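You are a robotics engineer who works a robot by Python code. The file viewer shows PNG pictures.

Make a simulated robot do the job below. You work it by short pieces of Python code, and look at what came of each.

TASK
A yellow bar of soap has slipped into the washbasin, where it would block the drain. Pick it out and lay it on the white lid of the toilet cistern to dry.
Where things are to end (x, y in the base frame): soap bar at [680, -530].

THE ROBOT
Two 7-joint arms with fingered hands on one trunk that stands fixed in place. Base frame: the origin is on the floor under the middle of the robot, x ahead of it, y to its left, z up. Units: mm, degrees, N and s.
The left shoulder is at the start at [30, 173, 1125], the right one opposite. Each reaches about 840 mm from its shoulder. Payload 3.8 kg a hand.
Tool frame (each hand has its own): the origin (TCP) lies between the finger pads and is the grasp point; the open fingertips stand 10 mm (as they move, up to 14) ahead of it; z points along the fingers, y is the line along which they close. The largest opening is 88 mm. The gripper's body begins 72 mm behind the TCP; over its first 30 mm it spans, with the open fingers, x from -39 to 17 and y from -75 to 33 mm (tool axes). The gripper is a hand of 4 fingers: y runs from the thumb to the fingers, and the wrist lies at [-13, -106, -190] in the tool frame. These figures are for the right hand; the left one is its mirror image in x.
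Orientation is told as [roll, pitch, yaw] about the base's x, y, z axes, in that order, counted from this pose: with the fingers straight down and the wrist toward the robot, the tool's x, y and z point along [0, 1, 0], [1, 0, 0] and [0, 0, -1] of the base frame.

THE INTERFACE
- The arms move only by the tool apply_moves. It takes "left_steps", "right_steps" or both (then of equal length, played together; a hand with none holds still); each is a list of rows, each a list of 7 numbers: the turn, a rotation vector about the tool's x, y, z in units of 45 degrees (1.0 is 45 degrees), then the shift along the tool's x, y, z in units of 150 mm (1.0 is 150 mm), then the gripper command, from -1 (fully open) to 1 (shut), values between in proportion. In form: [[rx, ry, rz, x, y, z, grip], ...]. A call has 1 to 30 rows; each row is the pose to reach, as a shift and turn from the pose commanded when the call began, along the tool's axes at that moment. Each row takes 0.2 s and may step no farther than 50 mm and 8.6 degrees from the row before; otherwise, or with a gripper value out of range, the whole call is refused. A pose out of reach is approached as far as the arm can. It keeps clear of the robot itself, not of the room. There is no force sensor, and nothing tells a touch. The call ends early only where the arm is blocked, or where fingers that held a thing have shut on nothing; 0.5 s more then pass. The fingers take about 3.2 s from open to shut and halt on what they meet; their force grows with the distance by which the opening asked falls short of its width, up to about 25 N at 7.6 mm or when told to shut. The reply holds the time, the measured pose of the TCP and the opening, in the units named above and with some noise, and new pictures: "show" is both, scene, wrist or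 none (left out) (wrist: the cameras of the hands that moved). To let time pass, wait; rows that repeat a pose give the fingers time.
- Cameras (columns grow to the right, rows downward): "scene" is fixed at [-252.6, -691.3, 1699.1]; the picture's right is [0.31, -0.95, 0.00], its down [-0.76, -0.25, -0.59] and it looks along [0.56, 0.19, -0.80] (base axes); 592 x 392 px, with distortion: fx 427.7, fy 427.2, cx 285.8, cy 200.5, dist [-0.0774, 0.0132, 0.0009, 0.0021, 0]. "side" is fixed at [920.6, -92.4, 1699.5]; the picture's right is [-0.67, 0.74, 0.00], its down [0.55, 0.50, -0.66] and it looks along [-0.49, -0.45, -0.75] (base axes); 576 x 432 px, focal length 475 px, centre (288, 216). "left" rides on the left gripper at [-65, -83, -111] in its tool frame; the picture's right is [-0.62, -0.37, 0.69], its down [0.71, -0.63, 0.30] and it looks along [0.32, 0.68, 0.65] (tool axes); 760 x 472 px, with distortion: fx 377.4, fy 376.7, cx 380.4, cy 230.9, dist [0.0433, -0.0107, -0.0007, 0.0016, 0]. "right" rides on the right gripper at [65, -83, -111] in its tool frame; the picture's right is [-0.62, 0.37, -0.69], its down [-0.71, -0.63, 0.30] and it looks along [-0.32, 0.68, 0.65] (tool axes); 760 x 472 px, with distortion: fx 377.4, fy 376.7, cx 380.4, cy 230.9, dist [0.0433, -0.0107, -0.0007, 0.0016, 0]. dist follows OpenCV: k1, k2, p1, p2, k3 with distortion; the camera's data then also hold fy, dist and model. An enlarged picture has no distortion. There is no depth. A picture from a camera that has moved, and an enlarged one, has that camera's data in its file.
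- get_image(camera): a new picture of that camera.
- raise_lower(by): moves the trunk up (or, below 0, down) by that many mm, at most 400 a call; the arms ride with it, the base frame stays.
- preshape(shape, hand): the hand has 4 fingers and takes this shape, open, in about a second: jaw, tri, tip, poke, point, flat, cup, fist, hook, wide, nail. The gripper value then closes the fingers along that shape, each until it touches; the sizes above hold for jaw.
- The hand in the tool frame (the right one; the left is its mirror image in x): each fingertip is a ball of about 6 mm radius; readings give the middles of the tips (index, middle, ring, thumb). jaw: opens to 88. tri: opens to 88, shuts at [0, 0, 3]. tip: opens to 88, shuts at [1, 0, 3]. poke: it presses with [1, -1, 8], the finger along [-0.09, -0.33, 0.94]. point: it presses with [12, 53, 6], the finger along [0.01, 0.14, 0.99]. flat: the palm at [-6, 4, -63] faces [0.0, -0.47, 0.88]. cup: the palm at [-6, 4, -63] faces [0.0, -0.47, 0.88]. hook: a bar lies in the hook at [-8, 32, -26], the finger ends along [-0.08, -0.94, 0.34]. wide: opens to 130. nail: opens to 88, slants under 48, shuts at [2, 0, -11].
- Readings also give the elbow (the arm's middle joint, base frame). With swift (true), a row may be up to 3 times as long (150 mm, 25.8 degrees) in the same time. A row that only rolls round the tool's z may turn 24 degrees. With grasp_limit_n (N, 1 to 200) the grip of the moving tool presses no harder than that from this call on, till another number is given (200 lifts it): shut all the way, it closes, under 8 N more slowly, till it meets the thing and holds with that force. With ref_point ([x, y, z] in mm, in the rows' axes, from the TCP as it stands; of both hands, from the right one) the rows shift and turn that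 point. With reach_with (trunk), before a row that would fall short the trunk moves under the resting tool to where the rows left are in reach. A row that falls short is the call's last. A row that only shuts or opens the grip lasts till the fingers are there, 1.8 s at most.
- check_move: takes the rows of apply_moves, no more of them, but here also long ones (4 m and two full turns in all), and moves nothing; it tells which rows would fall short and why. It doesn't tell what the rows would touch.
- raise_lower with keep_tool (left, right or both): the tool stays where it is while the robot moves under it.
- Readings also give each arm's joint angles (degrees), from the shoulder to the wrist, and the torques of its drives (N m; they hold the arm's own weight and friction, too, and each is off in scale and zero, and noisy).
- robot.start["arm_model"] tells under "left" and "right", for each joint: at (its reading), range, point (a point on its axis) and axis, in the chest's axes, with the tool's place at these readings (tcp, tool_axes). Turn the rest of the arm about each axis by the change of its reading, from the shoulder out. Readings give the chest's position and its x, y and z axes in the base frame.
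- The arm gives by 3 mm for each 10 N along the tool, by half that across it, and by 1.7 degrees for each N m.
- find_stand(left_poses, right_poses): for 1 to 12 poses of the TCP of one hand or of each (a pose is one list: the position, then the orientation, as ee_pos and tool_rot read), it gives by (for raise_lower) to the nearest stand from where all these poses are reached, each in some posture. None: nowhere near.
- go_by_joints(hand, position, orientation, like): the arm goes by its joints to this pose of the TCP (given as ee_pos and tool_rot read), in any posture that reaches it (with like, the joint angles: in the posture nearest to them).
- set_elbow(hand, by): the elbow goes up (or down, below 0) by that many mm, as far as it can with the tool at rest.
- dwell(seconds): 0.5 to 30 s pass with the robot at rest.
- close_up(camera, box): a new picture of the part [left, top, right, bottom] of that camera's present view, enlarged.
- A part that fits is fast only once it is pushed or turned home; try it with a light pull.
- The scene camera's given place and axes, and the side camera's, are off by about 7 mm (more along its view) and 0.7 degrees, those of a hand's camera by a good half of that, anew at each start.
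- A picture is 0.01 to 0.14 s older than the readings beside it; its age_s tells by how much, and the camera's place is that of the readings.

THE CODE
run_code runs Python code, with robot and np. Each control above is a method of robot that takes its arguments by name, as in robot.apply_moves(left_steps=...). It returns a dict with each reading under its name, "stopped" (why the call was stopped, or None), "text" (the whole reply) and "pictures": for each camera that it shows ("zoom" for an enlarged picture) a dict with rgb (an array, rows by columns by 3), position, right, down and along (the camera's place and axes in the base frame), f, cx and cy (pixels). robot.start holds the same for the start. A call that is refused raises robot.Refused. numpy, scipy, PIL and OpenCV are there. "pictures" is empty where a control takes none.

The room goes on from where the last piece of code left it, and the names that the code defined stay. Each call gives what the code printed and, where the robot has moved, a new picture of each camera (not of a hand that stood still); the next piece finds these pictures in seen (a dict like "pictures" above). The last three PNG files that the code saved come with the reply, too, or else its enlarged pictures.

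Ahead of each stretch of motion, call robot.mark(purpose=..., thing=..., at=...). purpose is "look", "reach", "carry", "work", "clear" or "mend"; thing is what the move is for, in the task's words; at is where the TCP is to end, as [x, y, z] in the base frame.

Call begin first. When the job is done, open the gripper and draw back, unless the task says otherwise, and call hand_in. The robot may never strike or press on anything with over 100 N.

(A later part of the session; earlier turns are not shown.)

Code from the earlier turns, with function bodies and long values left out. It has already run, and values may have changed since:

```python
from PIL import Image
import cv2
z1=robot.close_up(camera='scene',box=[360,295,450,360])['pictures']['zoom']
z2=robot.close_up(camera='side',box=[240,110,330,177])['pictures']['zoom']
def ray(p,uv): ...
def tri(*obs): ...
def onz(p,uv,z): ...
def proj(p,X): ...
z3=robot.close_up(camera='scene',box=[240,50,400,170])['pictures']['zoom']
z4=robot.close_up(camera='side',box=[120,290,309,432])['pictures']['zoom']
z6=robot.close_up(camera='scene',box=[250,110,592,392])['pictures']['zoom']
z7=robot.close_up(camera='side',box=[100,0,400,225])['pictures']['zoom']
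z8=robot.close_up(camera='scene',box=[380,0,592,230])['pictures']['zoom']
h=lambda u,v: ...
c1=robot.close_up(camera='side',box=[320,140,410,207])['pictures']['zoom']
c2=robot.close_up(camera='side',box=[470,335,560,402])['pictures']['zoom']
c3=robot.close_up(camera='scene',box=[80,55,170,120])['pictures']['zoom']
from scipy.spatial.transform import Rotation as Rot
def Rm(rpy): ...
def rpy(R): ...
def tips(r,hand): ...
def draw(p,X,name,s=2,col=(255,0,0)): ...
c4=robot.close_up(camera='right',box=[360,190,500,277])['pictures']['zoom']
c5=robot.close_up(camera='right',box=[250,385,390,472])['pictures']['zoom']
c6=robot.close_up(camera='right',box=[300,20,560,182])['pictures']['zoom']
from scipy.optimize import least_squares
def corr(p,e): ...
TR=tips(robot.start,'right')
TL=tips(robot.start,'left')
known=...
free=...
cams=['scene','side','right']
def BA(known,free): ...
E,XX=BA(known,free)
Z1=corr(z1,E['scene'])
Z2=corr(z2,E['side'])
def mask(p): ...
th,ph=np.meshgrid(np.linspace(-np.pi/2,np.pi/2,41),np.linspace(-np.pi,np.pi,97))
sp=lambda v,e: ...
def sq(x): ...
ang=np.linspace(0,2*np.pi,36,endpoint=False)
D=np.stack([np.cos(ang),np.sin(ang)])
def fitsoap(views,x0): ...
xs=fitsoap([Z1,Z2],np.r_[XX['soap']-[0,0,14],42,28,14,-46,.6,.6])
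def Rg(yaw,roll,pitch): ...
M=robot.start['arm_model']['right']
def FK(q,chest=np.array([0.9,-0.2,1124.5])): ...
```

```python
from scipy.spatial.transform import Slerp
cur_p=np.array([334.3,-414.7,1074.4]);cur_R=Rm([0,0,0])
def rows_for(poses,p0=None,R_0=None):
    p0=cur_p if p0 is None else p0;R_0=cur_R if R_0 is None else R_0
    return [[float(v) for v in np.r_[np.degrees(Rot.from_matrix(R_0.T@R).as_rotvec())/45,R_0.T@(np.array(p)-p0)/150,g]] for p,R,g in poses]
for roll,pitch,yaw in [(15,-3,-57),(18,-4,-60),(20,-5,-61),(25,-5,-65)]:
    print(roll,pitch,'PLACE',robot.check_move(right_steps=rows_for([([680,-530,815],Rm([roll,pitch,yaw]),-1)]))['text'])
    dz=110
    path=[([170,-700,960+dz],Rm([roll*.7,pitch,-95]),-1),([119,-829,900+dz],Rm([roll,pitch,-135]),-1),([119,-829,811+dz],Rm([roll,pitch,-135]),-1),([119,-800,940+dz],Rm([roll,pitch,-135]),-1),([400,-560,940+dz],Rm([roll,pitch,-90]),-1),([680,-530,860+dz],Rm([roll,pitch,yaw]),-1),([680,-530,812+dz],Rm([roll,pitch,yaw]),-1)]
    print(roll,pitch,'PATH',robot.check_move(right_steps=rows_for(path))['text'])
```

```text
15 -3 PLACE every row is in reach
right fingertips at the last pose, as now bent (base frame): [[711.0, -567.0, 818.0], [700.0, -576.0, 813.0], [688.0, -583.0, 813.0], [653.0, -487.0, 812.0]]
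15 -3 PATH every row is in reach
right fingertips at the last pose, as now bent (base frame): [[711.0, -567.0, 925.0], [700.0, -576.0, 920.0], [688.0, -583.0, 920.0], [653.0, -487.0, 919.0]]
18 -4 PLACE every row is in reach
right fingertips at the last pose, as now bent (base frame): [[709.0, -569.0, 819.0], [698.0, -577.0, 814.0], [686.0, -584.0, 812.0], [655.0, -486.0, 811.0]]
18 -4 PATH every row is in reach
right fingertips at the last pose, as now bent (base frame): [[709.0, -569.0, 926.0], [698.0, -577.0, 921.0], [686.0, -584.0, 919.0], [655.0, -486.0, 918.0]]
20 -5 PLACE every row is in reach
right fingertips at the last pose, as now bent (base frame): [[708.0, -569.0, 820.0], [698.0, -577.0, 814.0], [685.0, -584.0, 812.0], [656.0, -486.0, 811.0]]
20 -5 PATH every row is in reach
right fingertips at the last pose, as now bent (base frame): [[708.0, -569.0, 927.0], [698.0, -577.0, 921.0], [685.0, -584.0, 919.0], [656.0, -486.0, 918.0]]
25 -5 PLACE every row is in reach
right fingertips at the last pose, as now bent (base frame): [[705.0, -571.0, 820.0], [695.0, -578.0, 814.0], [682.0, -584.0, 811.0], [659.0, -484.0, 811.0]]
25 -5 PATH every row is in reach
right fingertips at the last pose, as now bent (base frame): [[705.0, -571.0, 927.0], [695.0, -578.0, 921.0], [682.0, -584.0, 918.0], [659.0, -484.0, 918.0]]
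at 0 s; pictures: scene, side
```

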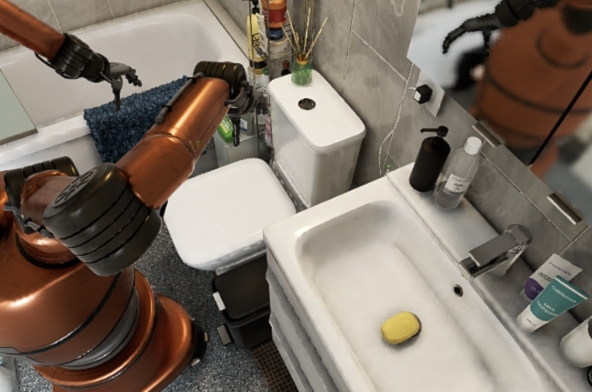

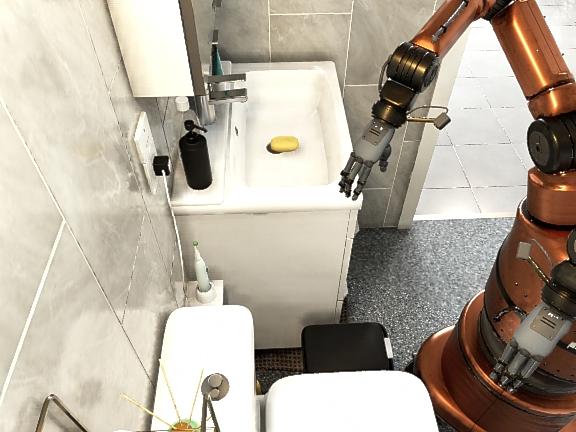

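```python
from scipy.interpolate import BSpline
def curve(ctrl,vmax=40,wmax=7.5,ramp=3,ramp_end=None,n=None):
    # ctrl rows: x,y,z,roll,pitch,yaw,grip ; clamped B-spline, eased at both ends
    C=np.array(ctrl,float);k=min(3,len(C)-1)
    t=np.r_[np.zeros(k),np.linspace(0,1,len(C)-k+1),np.ones(k)]
    s=np.linspace(0,1,600);Q=BSpline(t,C,k)(s)
    Rs=Rot.from_euler('xyz',Q[:,3:6],degrees=True)
    d=np.maximum(np.linalg.norm(np.diff(Q[:,:3],axis=0),axis=1)/vmax,np.degrees((Rs[:-1].inv()*Rs[1:]).magnitude())/wmax)
    L=np.r_[0,np.cumsum(d)];re=ramp if ramp_end is None else ramp_end
    for m in range(1,200):
        i=np.arange(m);v=np.minimum(1,np.minimum((i+.7)/ramp,(m-i-.3)/re))
        if v.sum()>=L[-1]: break
    a=np.cumsum(v)/v.sum()*L[-1]
    return BSpline(t,C,k)(np.interp(a,L,s))
def to_rows(Q): return rows_for([(q[:3],Rm(q[3:6]),float(np.clip(q[6],-1,1))) for q in Q])
def show(r):
    for k in ['stopped','time','right_ee_pos','right_tool_rot','right_width','right_fingertips','right_joint angles','right_joint torques','right_elbow','chest position','left_ee_pos']: print(k,r.get(k))
def run(Q,**kw):
    global cur_p,cur_R,cur,last
    last=robot.apply_moves(right_steps=to_rows(Q),**kw)
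    cur=np.array(Q[-1]);cur_p=cur[:3].copy();cur_R=Rm(cur[3:6]);show(last)
    if last['stopped']: print(last['text'])
    return last
robot.mark(purpose='reach',thing='soap bar',at=[121,-832,812])
r=robot.raise_lower(by=-100);show(r)
cur_p=np.array([334.3,-414.7,974.4])
assert np.linalg.norm(cur_p-r['right_ee_pos'])<4
Q=curve([[*cur_p,0,0,0,-1],[275,-590,975,5,-1,-48,-1],[130,-790,965,13,-3,-118,-1],[113,-823,872,16,-3,-135.3,-1]])
print(len(Q));c=robot.check_move(right_steps=to_rows(Q))['text'];print(c)
if c.startswith('every row is in reach'): run(Q)
```

```text
stopped None
time 1.8
right_ee_pos [334.3, -413.9, 974.6]
right_tool_rot [0.0, -0.1, 0.1]
right_width 87.6
right_fingertips [[5.1, 49.1, 2.4], [-9.6, 50.3, 3.4], [-23.4, 49.4, 0.3], [0.9, -49.6, 1.1]]
right_joint angles [129.2, 39.7, 114.0, 124.7, -61.8, 41.1, 7.4]
right_joint torques [-1.28, -7.87, 3.5, -4.21, -0.01, -0.68, 0.06]
right_elbow [-67.8, -422.4, 1210.3]
chest position [-0.3, -1.0, 1025.0]
left_ee_pos [426.3, -51.1, 888.9]
21
every row is in reach
right fingertips at the last pose, as now bent (base frame): [[82.0, -860.0, 875.0], [72.0, -852.0, 870.0], [61.0, -842.0, 869.0], [148.0, -787.0, 869.0]]
stopped None
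time 6.5
right_ee_pos [112.0, -823.4, 872.9]
right_tool_rot [15.9, -3.1, -135.2]
right_width 87.6
right_fingertips [[5.1, 49.1, 2.4], [-9.6, 50.3, 3.4], [-23.4, 49.4, 0.3], [0.9, -49.6, 1.1]]
right_joint angles [114.8, 68.5, 98.0, 74.8, -129.0, 82.4, 104.7]
right_joint torques [0.7, -15.25, 4.04, -0.34, -0.39, -0.16, 0.03]
right_elbow [-64.1, -482.7, 1044.2]
chest position [-0.4, -1.0, 1024.5]
left_ee_pos [426.3, -51.1, 888.5]
at 6 s; pictures: scene, right, left, side
```

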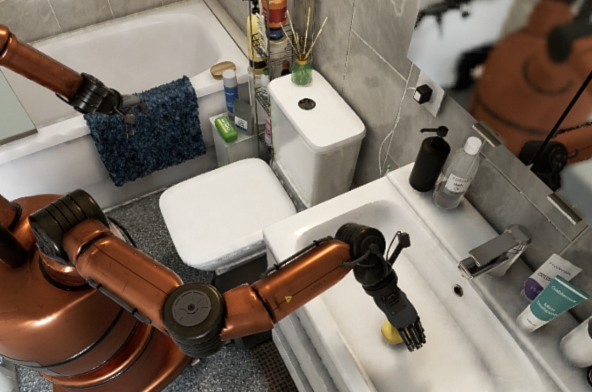

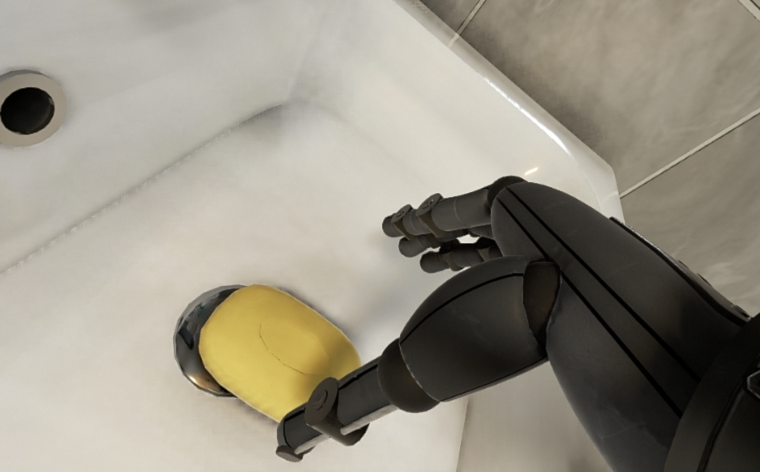

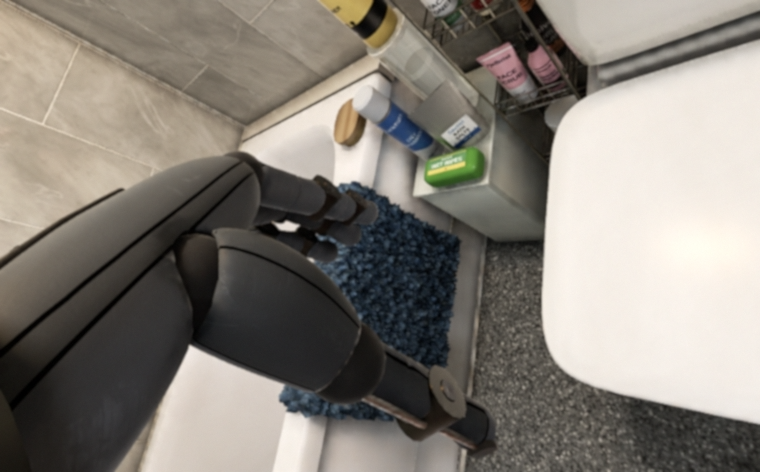

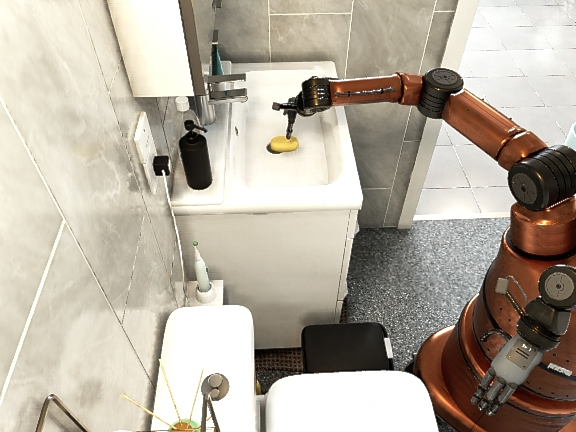

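```python
d1=robot.close_up(camera='right',box=[140,260,420,434])['pictures']['zoom']
d2=robot.close_up(camera='scene',box=[360,295,450,360])['pictures']['zoom']
d3=robot.close_up(camera='side',box=[240,110,330,177])['pictures']['zoom']
d0=seen['right']
def overlay(p,cam,x,pts,name,s=2):
    q=corr(p,E[cam]);im=cv2.resize(p['rgb'],None,fx=s,fy=s,interpolation=cv2.INTER_CUBIC)
    if x is not None:
        hull=cv2.convexHull((proj(q,x)*s).astype(np.int32));cv2.polylines(im,[hull],True,(0,0,255),1)
    for u,v in proj(q,pts): cv2.circle(im,(int(u*s),int(v*s)),3,(255,0,0),-1)
    Image.fromarray(im).save(name)
T1=tips(last,'right');pp=np.vstack([T1,XX['soap'],XX['ov1'],XX['ov2']])
overlay(d1,'right',sq(xs),pp,'d1.png');overlay(d2,'scene',sq(xs),pp,'d2.png');overlay(d3,'side',sq(xs),pp,'d3.png')
print(proj(corr(d0,E['right']),XX['overflow']))
```

```text
[[31.27451668 91.08393777]]
at 6 s; pictures: d1.png, d2.png, d3.png
```

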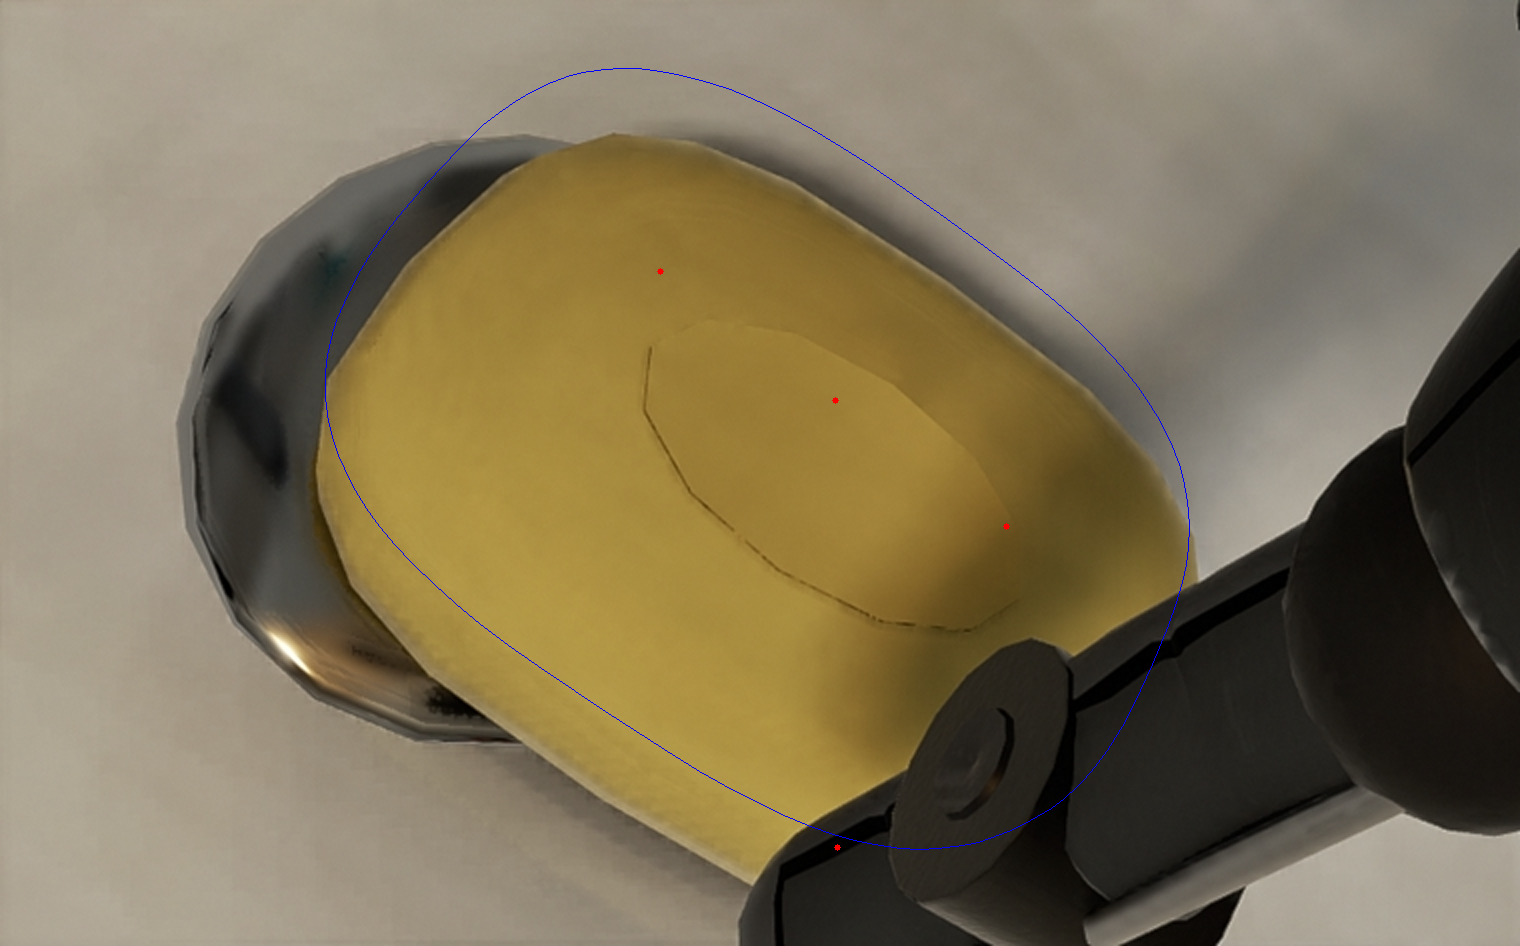

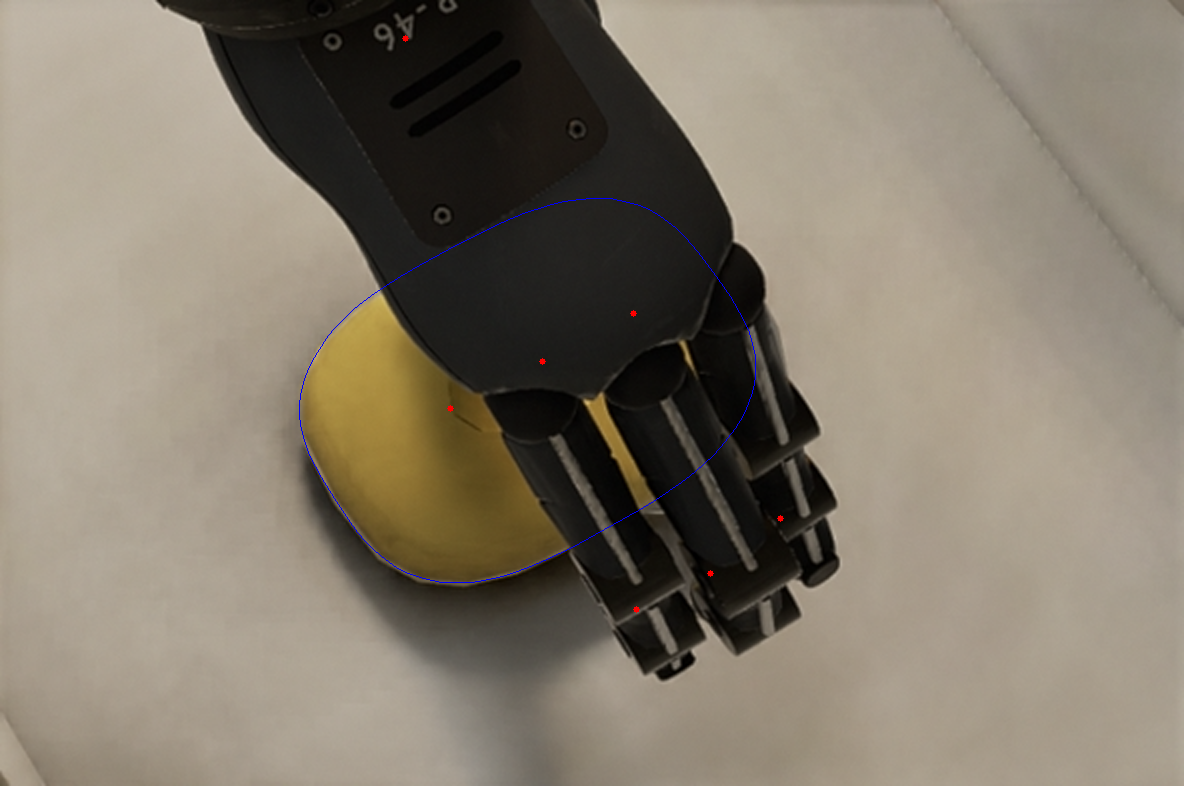

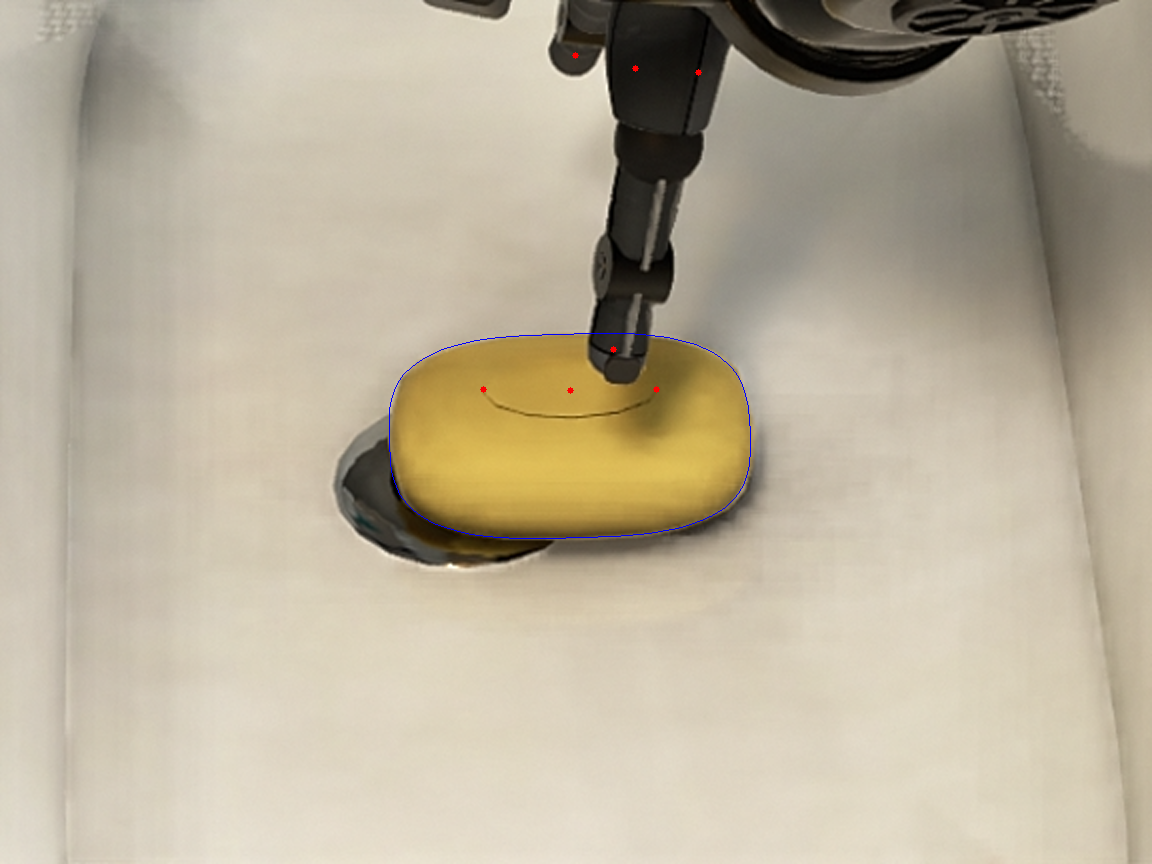

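```python
known2=known+[('side',d3,h(575,50),T1[0]),('side',d3,h(617,349),T1[3]),('scene',d2,h(811,548),T1[0]),('scene',d2,h(667,640),T1[2])]
free2={k:list(v) for k,v in free.items()}
free2['soap'].append(('right',d1,h(835,474)));free2['ov1'].append(('right',d1,h(1019,599)));free2['ov2'].append(('right',d1,h(651,346)))
free2['overflow'].append(('right',d0,(27,109)))
E,XX=BA(known2,free2)
xs=fitsoap([corr(z1,E['scene']),corr(z2,E['side'])],np.r_[XX['soap']-[0,0,14],xs[3:]])
pp=np.vstack([T1,XX['soap'],XX['ov1'],XX['ov2']])
overlay(d1,'right',sq(xs),pp,'d1.png',s=1);overlay(d2,'scene',sq(xs),pp,'d2.png',s=1);overlay(d3,'side',sq(xs),pp,'d3.png',s=1)
```

```text
cost 22.95713209682937 {'scene': array([-1.62, -0.34, 11.46, -0.46,  0.24,  0.14]), 'side': array([-1.18, -3.53, -0.25,  0.09,  0.27, -0.31]), 'right': array([ 1.68, -1.68, -2.31,  0.25, -0.15,  0.4 ])}
soap [ 121.5 -823.6  820.5] [0.7 0.7 1.1]
ov1 [ 107.8 -809.3  820.9] [0.7 0.6 1.1]
ov2 [ 135.3 -837.8  820.8] [0.7 0.7 1.2]
plate [ 739.9 -438.5  798.8] [0.9 0.8 1.4]
btn [ 732.  -446.   804.5] [0.9 0.8 1.4]
btn2 [ 750.8 -428.2  803.6] [1.  0.8 1.4]
overflow [ 217.3 -920.2  858.3] [0.7 0.9 1.1]
pump [ 447.6 -801.2 1076.4] [1.  0.9 1.2]
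oil [ 416.2 -861.1 1091.4] [1.  1.  1.2]
spout1 [ 203.2 -884.5  985.9] [2.2 2.3 2.8]
lever1 [ 201.6 -884.3 1032.6] [2.3 2.3 2.8]
lever2 [ 181.4 -905.  1031.2] [2.3 2.3 2.8]
cab [ 477.5 -694.8 1207.4] [2.7 2.3 2.4]
bcorner [ 218.3 -487.4  885.6] [2.2 1.9 2.9]
[ 1.2141e+02 -8.2405e+02  8.0730e+02  4.1120e+01  2.6680e+01  1.4440e+01
 -4.4940e+01  6.1000e-01  6.7000e-01] 0.23253795435498462
at 6 s; pictures: d1.png, d2.png, d3.png
```

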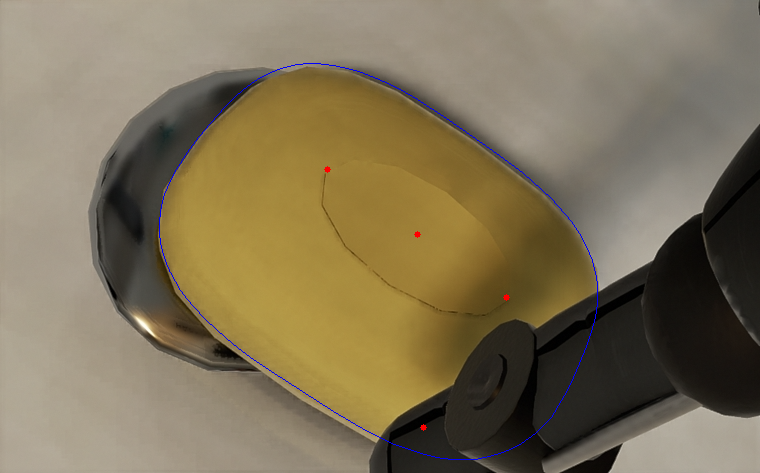

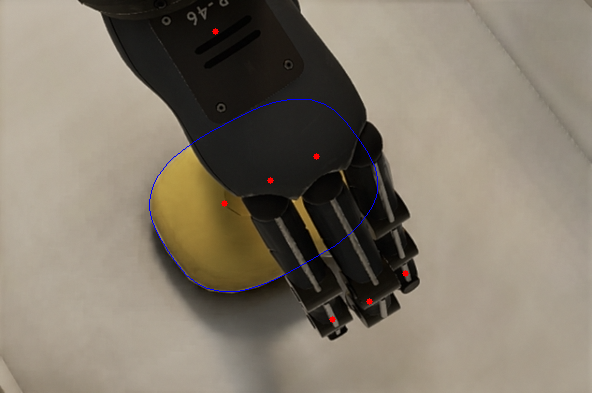

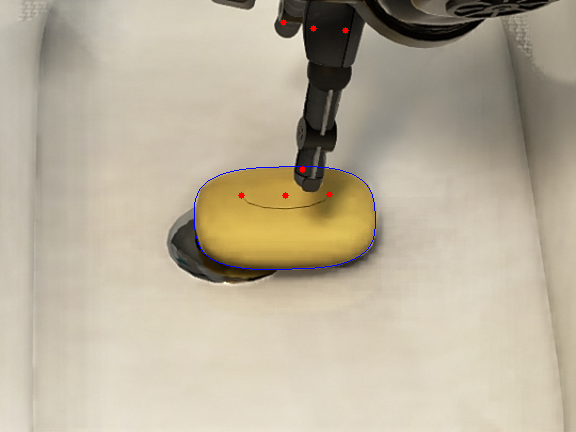

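```python
G=[123.5,-824.8,810.5]
robot.mark(purpose='reach',thing='soap bar',at=G)
Q=curve([cur,[122.5,-823.8,845,16,-3,-135.3,-0.9],[*G,16,-3,-135.3,-0.68]],vmax=16,ramp=2,ramp_end=3)
print(len(Q));run(Q)
e1=robot.close_up(camera='right',box=[180,190,560,472])['pictures']['zoom']
e2=robot.close_up(camera='scene',box=[360,295,450,360])['pictures']['zoom']
e3=robot.close_up(camera='side',box=[240,110,330,177])['pictures']['zoom']
T2=tips(last,'right');print(T2.round(1))
overlay(e1,'right',sq(xs),T2,'d1.png',s=1);overlay(e2,'scene',sq(xs),T2,'d2.png',s=1);overlay(e3,'side',sq(xs),T2,'d3.png',s=1)
```

```text
7
stopped None
time 8.3
right_ee_pos [122.7, -825.7, 810.7]
right_tool_rot [15.9, -3.1, -135.2]
right_width 77.0
right_fingertips [[4.7, 39.7, 5.3], [-8.4, 40.6, 3.6], [-23.3, 43.7, 0.1], [-0.1, -38.9, 4.2]]
right_joint angles [111.9, 73.8, 93.5, 72.9, -133.9, 78.8, 108.1]
right_joint torques [0.16, -16.29, 4.1, -0.07, -0.33, -0.06, -0.01]
right_elbow [-54.4, -486.9, 1012.2]
chest position [1.1, -0.5, 1024.7]
left_ee_pos [426.3, -51.1, 888.4]
[[  98.6 -858.   809. ]
 [  88.7 -849.5  807.1]
 [  75.7 -840.8  806.6]
 [ 150.8 -799.2  804.5]]
at 8 s; pictures: scene, right, side, d1.png, d2.png, d3.png
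```

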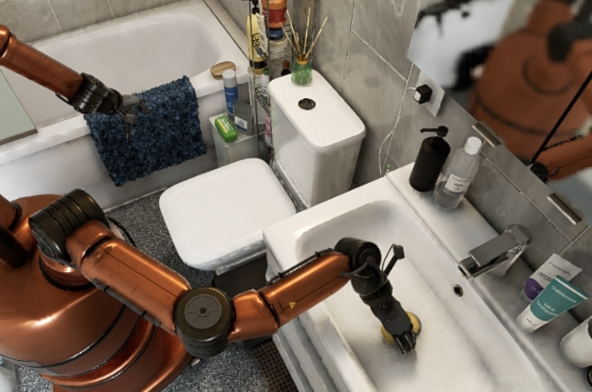

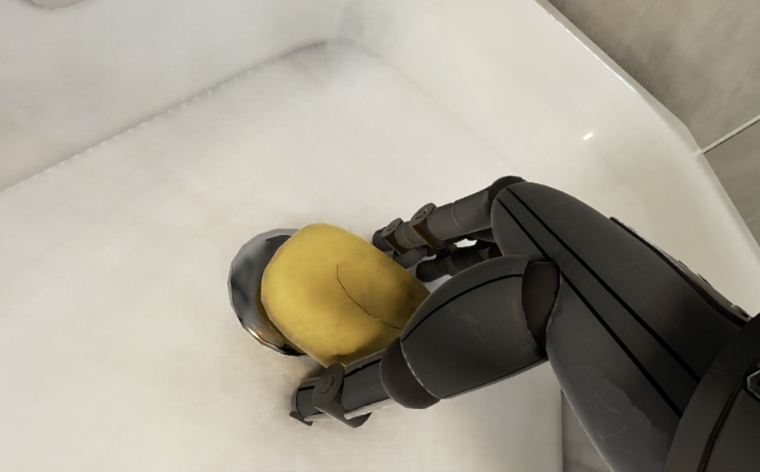

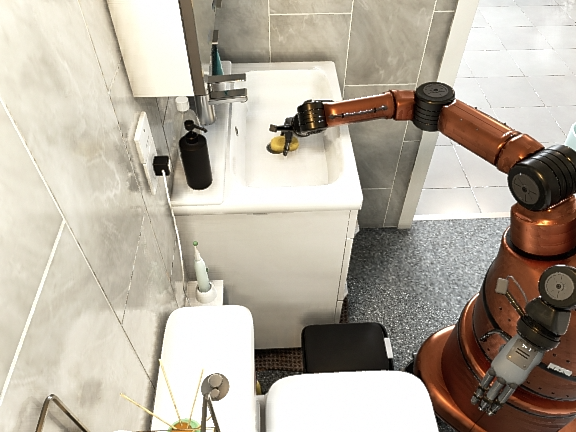

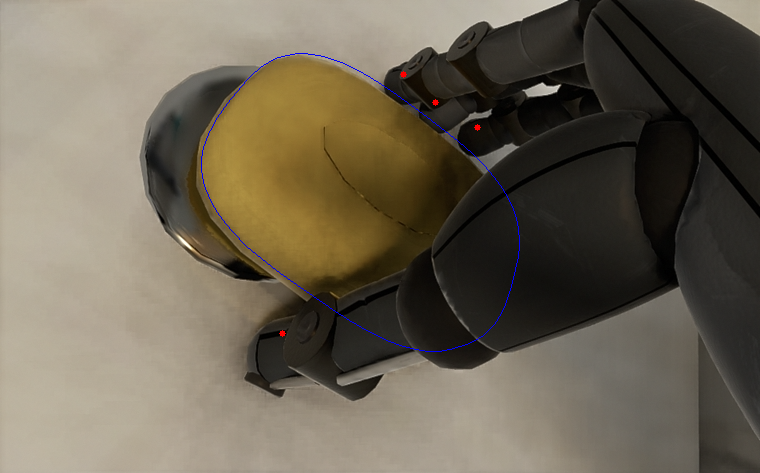

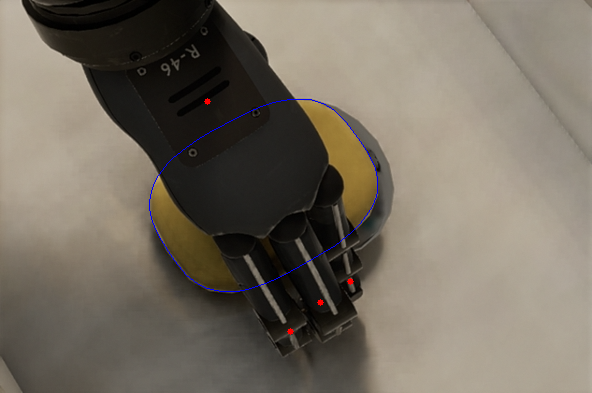

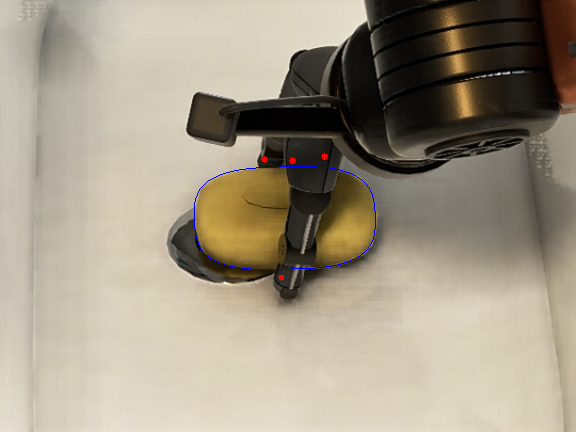

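```python
run([np.r_[cur[:6],1]],grasp_limit_n=12)
T2=tips(last,'right');print(T2.round(1))
e1=robot.close_up(camera='right',box=[180,190,560,472])['pictures']['zoom']
e3=robot.close_up(camera='side',box=[240,110,330,177])['pictures']['zoom']
overlay(e1,'right',sq(xs),T2,'d1.png',s=1);overlay(e3,'side',sq(xs),T2,'d3.png',s=1)
grasp=last
```

```text
stopped None
time 10.5
right_ee_pos [122.8, -825.6, 811.0]
right_tool_rot [15.9, -3.1, -135.2]
right_width 63.3
right_fingertips [[4.0, 35.6, 6.0], [-10.2, 23.3, 3.3], [-22.8, 27.6, -1.1], [0.2, -35.9, 3.6]]
right_joint angles [111.9, 73.8, 93.5, 72.9, -133.9, 78.8, 108.1]
right_joint torques [0.39, -16.21, 4.08, -0.39, -0.32, -0.05, 0.01]
right_elbow [-52.7, -486.4, 1009.1]
chest position [1.2, -0.5, 1024.7]
left_ee_pos [426.3, -51.0, 888.4]
[[ 101.3 -854.7  808.3]
 [  99.8 -835.9  806.3]
 [  87.4 -829.4  807.3]
 [ 148.9 -801.3  805.7]]
at 11 s; pictures: scene, right, side, d1.png, d3.png
```

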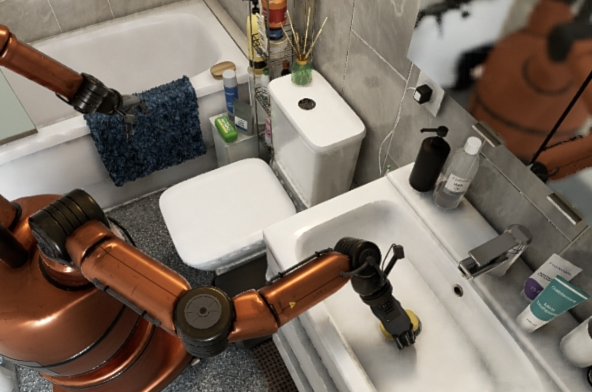

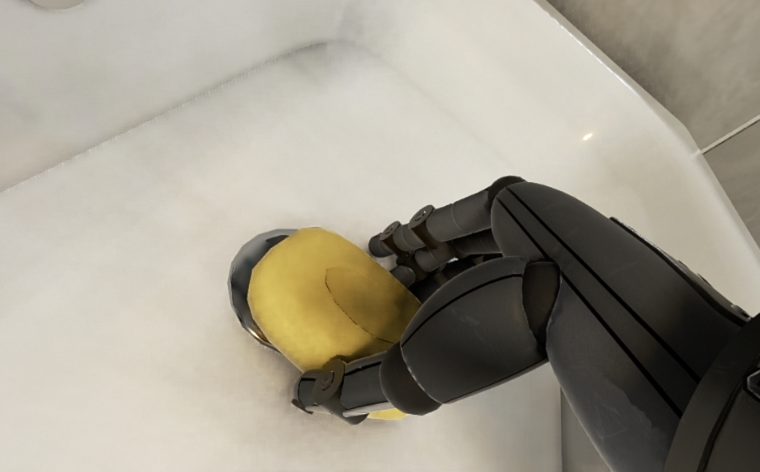

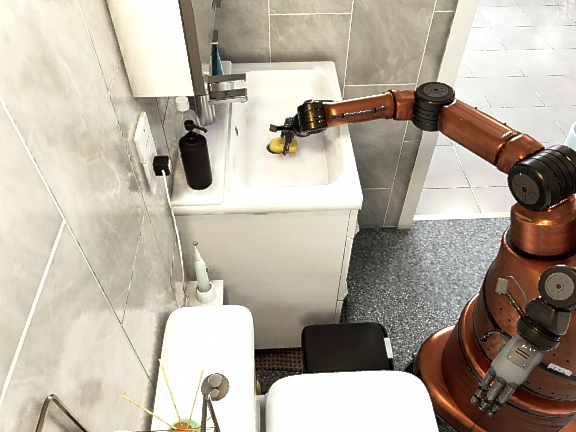

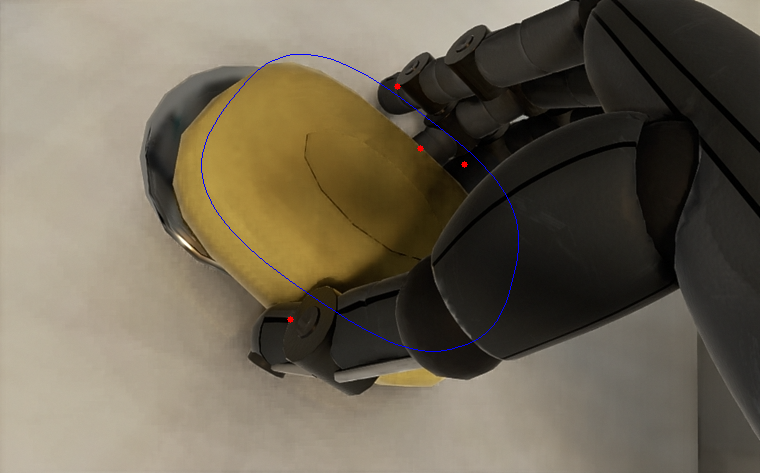

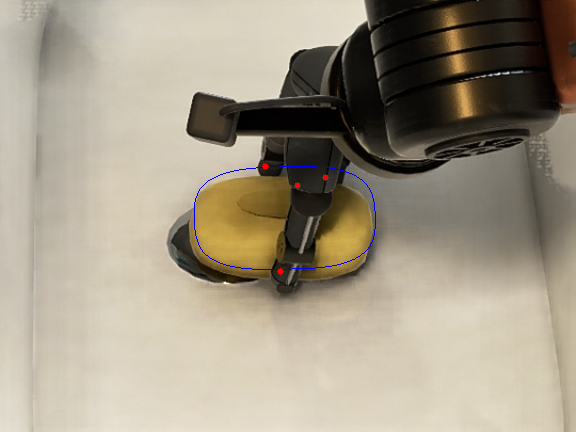

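```python
r=robot.close_up(camera='right',box=[330,195,490,295]);print(r['text']);f1=r['pictures']['zoom']
f2=robot.close_up(camera='right',box=[180,190,560,472])['pictures']['zoom']
f3=robot.close_up(camera='scene',box=[360,295,450,360])['pictures']['zoom']
Image.fromarray((255*(f1['rgb']/255.)**.6).astype(np.uint8)).save('d1.png')
overlay(f2,'right',sq(xs),T2,'d2.png',s=2);overlay(f3,'scene',sq(xs),T2,'d3.png',s=2)
```

```text
4.72 times; it has an f, cx and cy of its own
at 11 s; pictures: d1.png, d2.png, d3.png
```

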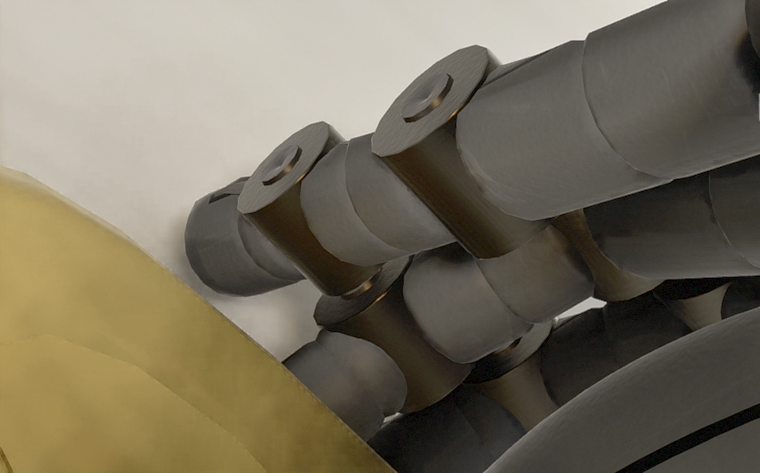

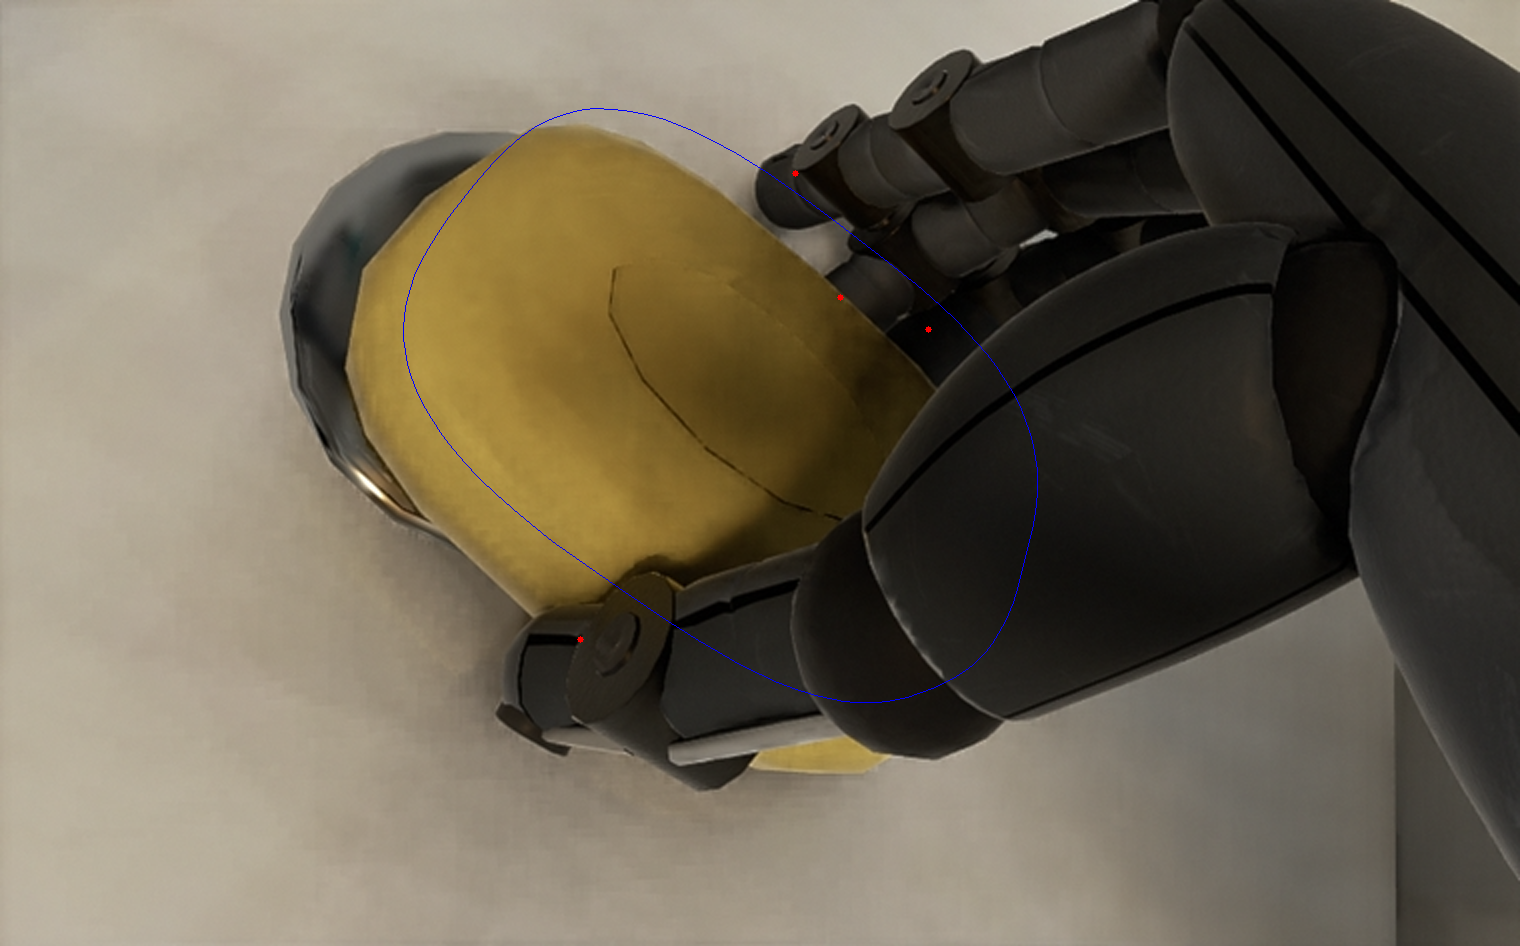

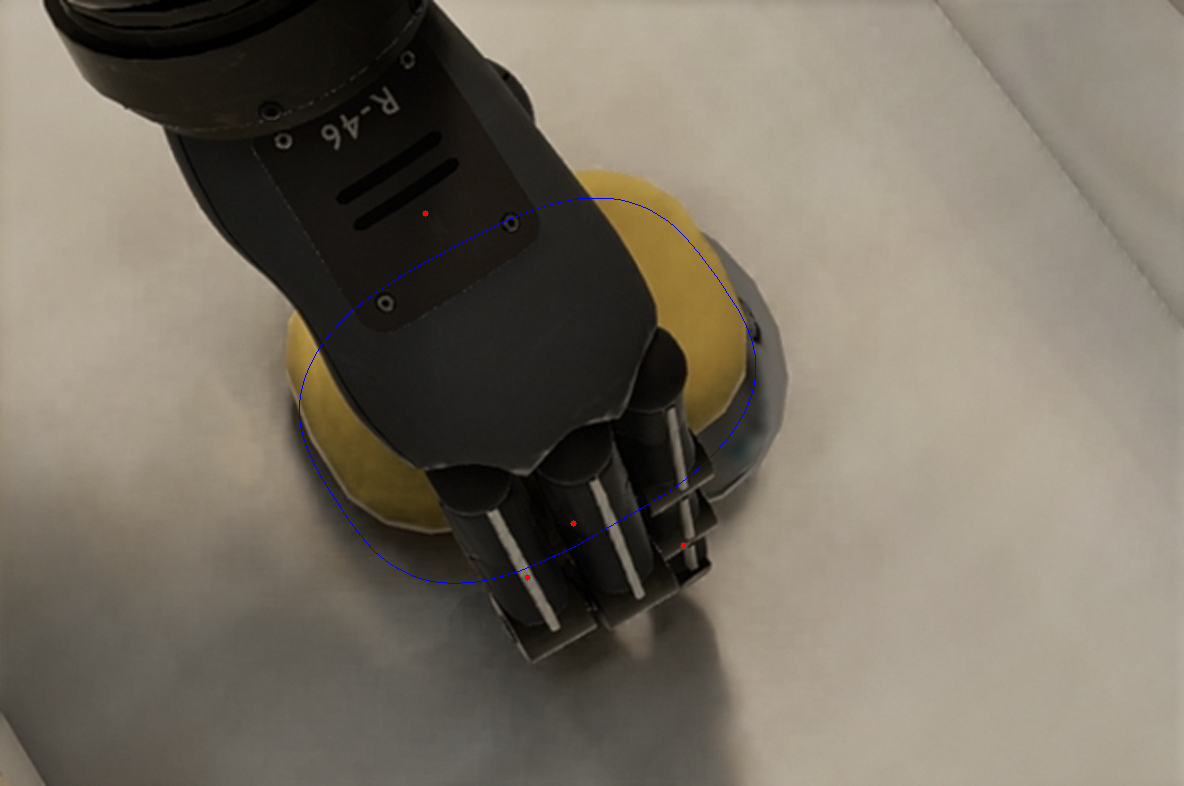

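```python
robot.mark(purpose='carry',thing='soap bar',at=[682,-533,817])
Q=curve([cur,[122,-823,840,16,-3,-135.3,1]],vmax=9,ramp=2.5,ramp_end=1.5)
print(len(Q));run(Q,grasp_limit_n=15)
T3=tips(last,'right');print(T3.round(1))
e1=robot.close_up(camera='right',box=[180,190,560,472])['pictures']['zoom']
e2=robot.close_up(camera='scene',box=[360,295,450,360])['pictures']['zoom']
e3=robot.close_up(camera='side',box=[240,105,330,172])['pictures']['zoom']
x2=xs.copy();x2[:3]+=np.array(last['right_ee_pos'])-grasp['right_ee_pos']+[5,4,0];x2[6]-=5
overlay(e1,'right',sq(x2),T3,'d1.png',s=1);overlay(e2,'scene',sq(x2),T3,'d2.png',s=1);overlay(e3,'side',sq(x2),T3,'d3.png',s=1)
```

```text
5
stopped None
time 12.0
right_ee_pos [121.6, -821.6, 840.2]
right_tool_rot [15.9, -3.1, -135.2]
right_width 56.4
right_fingertips [[3.6, 31.0, 5.5], [-10.2, 23.3, 3.3], [-23.4, 24.8, -0.3], [-0.4, -35.9, 3.7]]
right_joint angles [113.1, 70.9, 94.9, 74.4, -131.2, 80.5, 107.3]
right_joint torques [0.18, -16.38, 4.31, -0.61, -0.39, -0.12, 0.03]
right_elbow [-55.5, -487.1, 1028.7]
chest position [1.2, -0.6, 1024.6]
left_ee_pos [425.9, -54.2, 888.1]
[[ 103.  -847.1  837.6]
 [  98.6 -831.9  835.5]
 [  87.9 -823.3  835.4]
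 [ 147.3 -796.9  834.6]]
at 12 s; pictures: scene, right, side, d1.png, d2.png, d3.png
```

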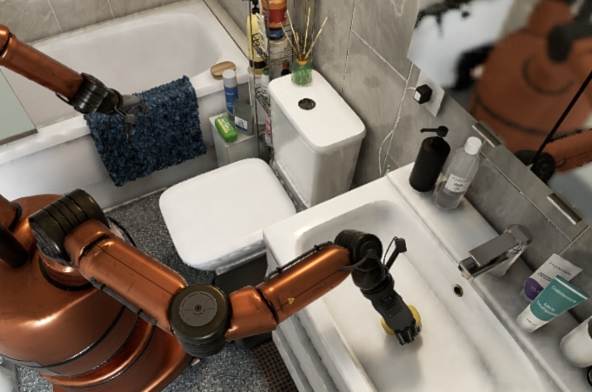

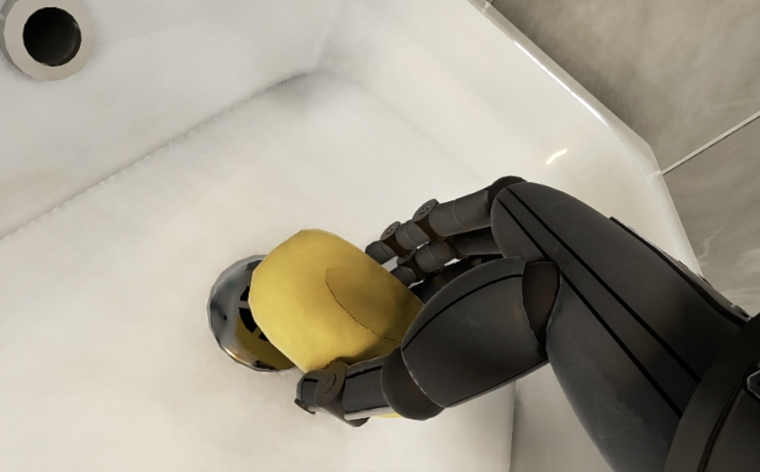

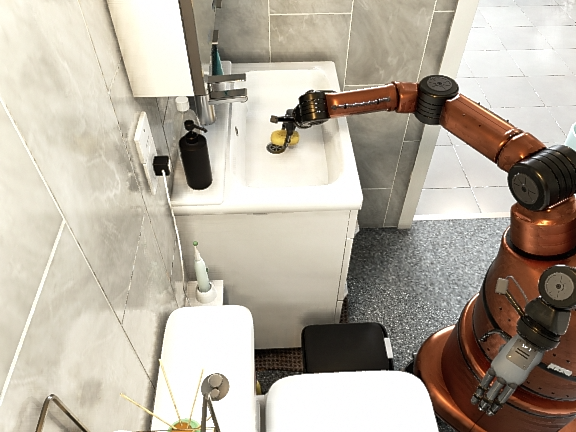

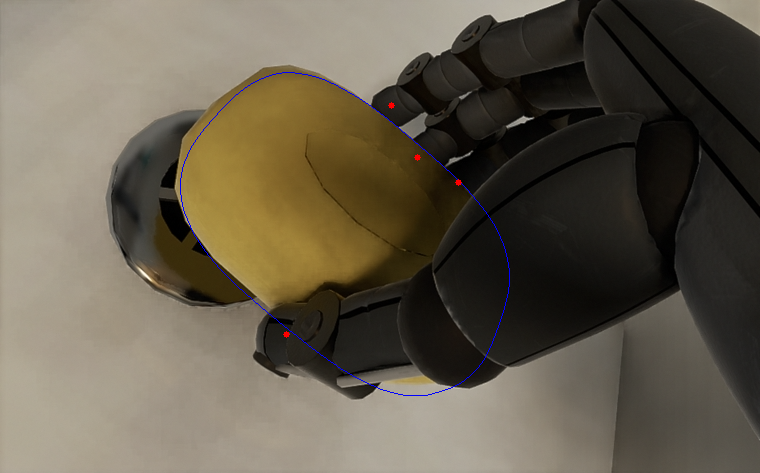

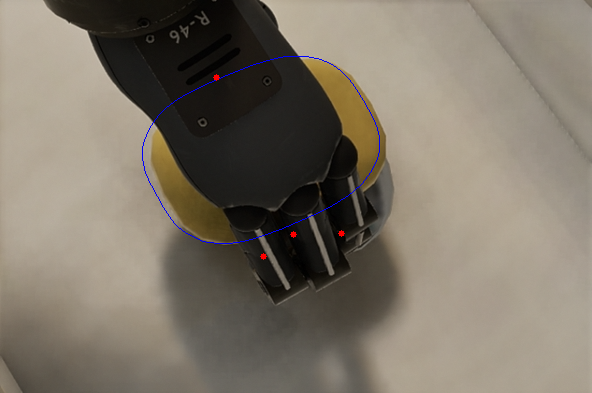

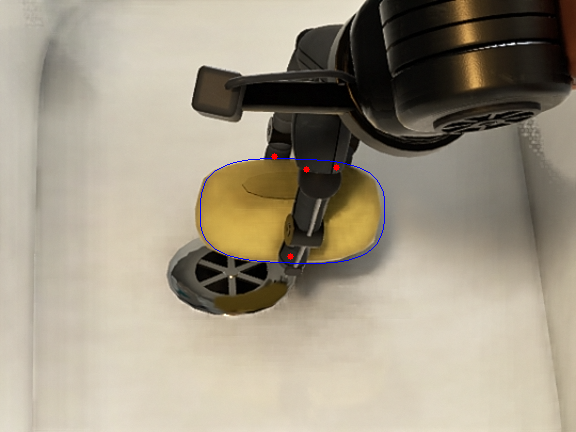

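```python
Q=curve([cur,[120,-815,930,16,-3,-133,1],[230,-700,960,16,-3,-113,1],[480,-560,955,16,-3,-77,1],[660,-525,915,16,-3,-60,1],[680,-534.5,855,16,-3,-58,1]],vmax=38,ramp=3,ramp_end=4)
print(len(Q));print(np.c_[Q[:,:3],Q[:,0]*.72+Q[:,1]*.69,Q[:,0]*.69-Q[:,1]*.72].round(0))
held=last
c=robot.check_move(right_steps=to_rows(Q))['text'];print(c)
if c.startswith('every row is in reach'): run(Q)
```

```text
23
[[ 122. -822.  849. -479.  676.]
 [ 124. -818.  869. -476.  674.]
 [ 132. -806.  899. -461.  672.]
 [ 151. -786.  923. -434.  670.]
 [ 175. -763.  937. -400.  670.]
 [ 202. -739.  946. -364.  672.]
 [ 231. -716.  950. -328.  675.]
 [ 260. -694.  953. -291.  679.]
 [ 290. -673.  955. -255.  685.]
 [ 322. -653.  956. -219.  692.]
 [ 353. -635.  955. -183.  701.]
 [ 386. -617.  954. -148.  711.]
 [ 419. -601.  952. -113.  722.]
 [ 453. -587.  949.  -79.  735.]
 [ 487. -573.  945.  -45.  749.]
 [ 522. -561.  940.  -12.  764.]
 [ 556. -551.  934.   20.  781.]
 [ 591. -542.  924.   51.  798.]
 [ 625. -536.  911.   80.  817.]
 [ 653. -532.  893.  103.  834.]
 [ 670. -532.  875.  115.  846.]
 [ 678. -534.  861.  120.  852.]
 [ 680. -534.  855.  121.  854.]]
every row is in reach
right fingertips at the last pose, as now bent (base frame): [[701.0, -557.0, 854.0], [685.0, -558.0, 851.0], [674.0, -567.0, 851.0], [661.0, -503.0, 851.0]]
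stopped None
time 17.0
right_ee_pos [680.7, -533.7, 854.6]
right_tool_rot [16.1, -2.7, -58.0]
right_width 54.0
right_fingertips [[3.8, 29.4, 5.5], [-8.3, 23.6, 4.0], [-23.4, 24.8, -0.3], [-0.4, -35.9, 3.7]]
right_joint angles [45.4, 77.5, 83.4, 37.1, -120.3, 56.3, 59.8]
right_joint torques [-7.21, -18.85, 2.72, 1.1, -0.2, -0.6, 0.07]
right_elbow [275.7, -384.5, 1021.6]
chest position [1.3, -0.5, 1025.1]
left_ee_pos [426.1, -54.0, 888.1]
at 17 s; pictures: scene, right, side
```

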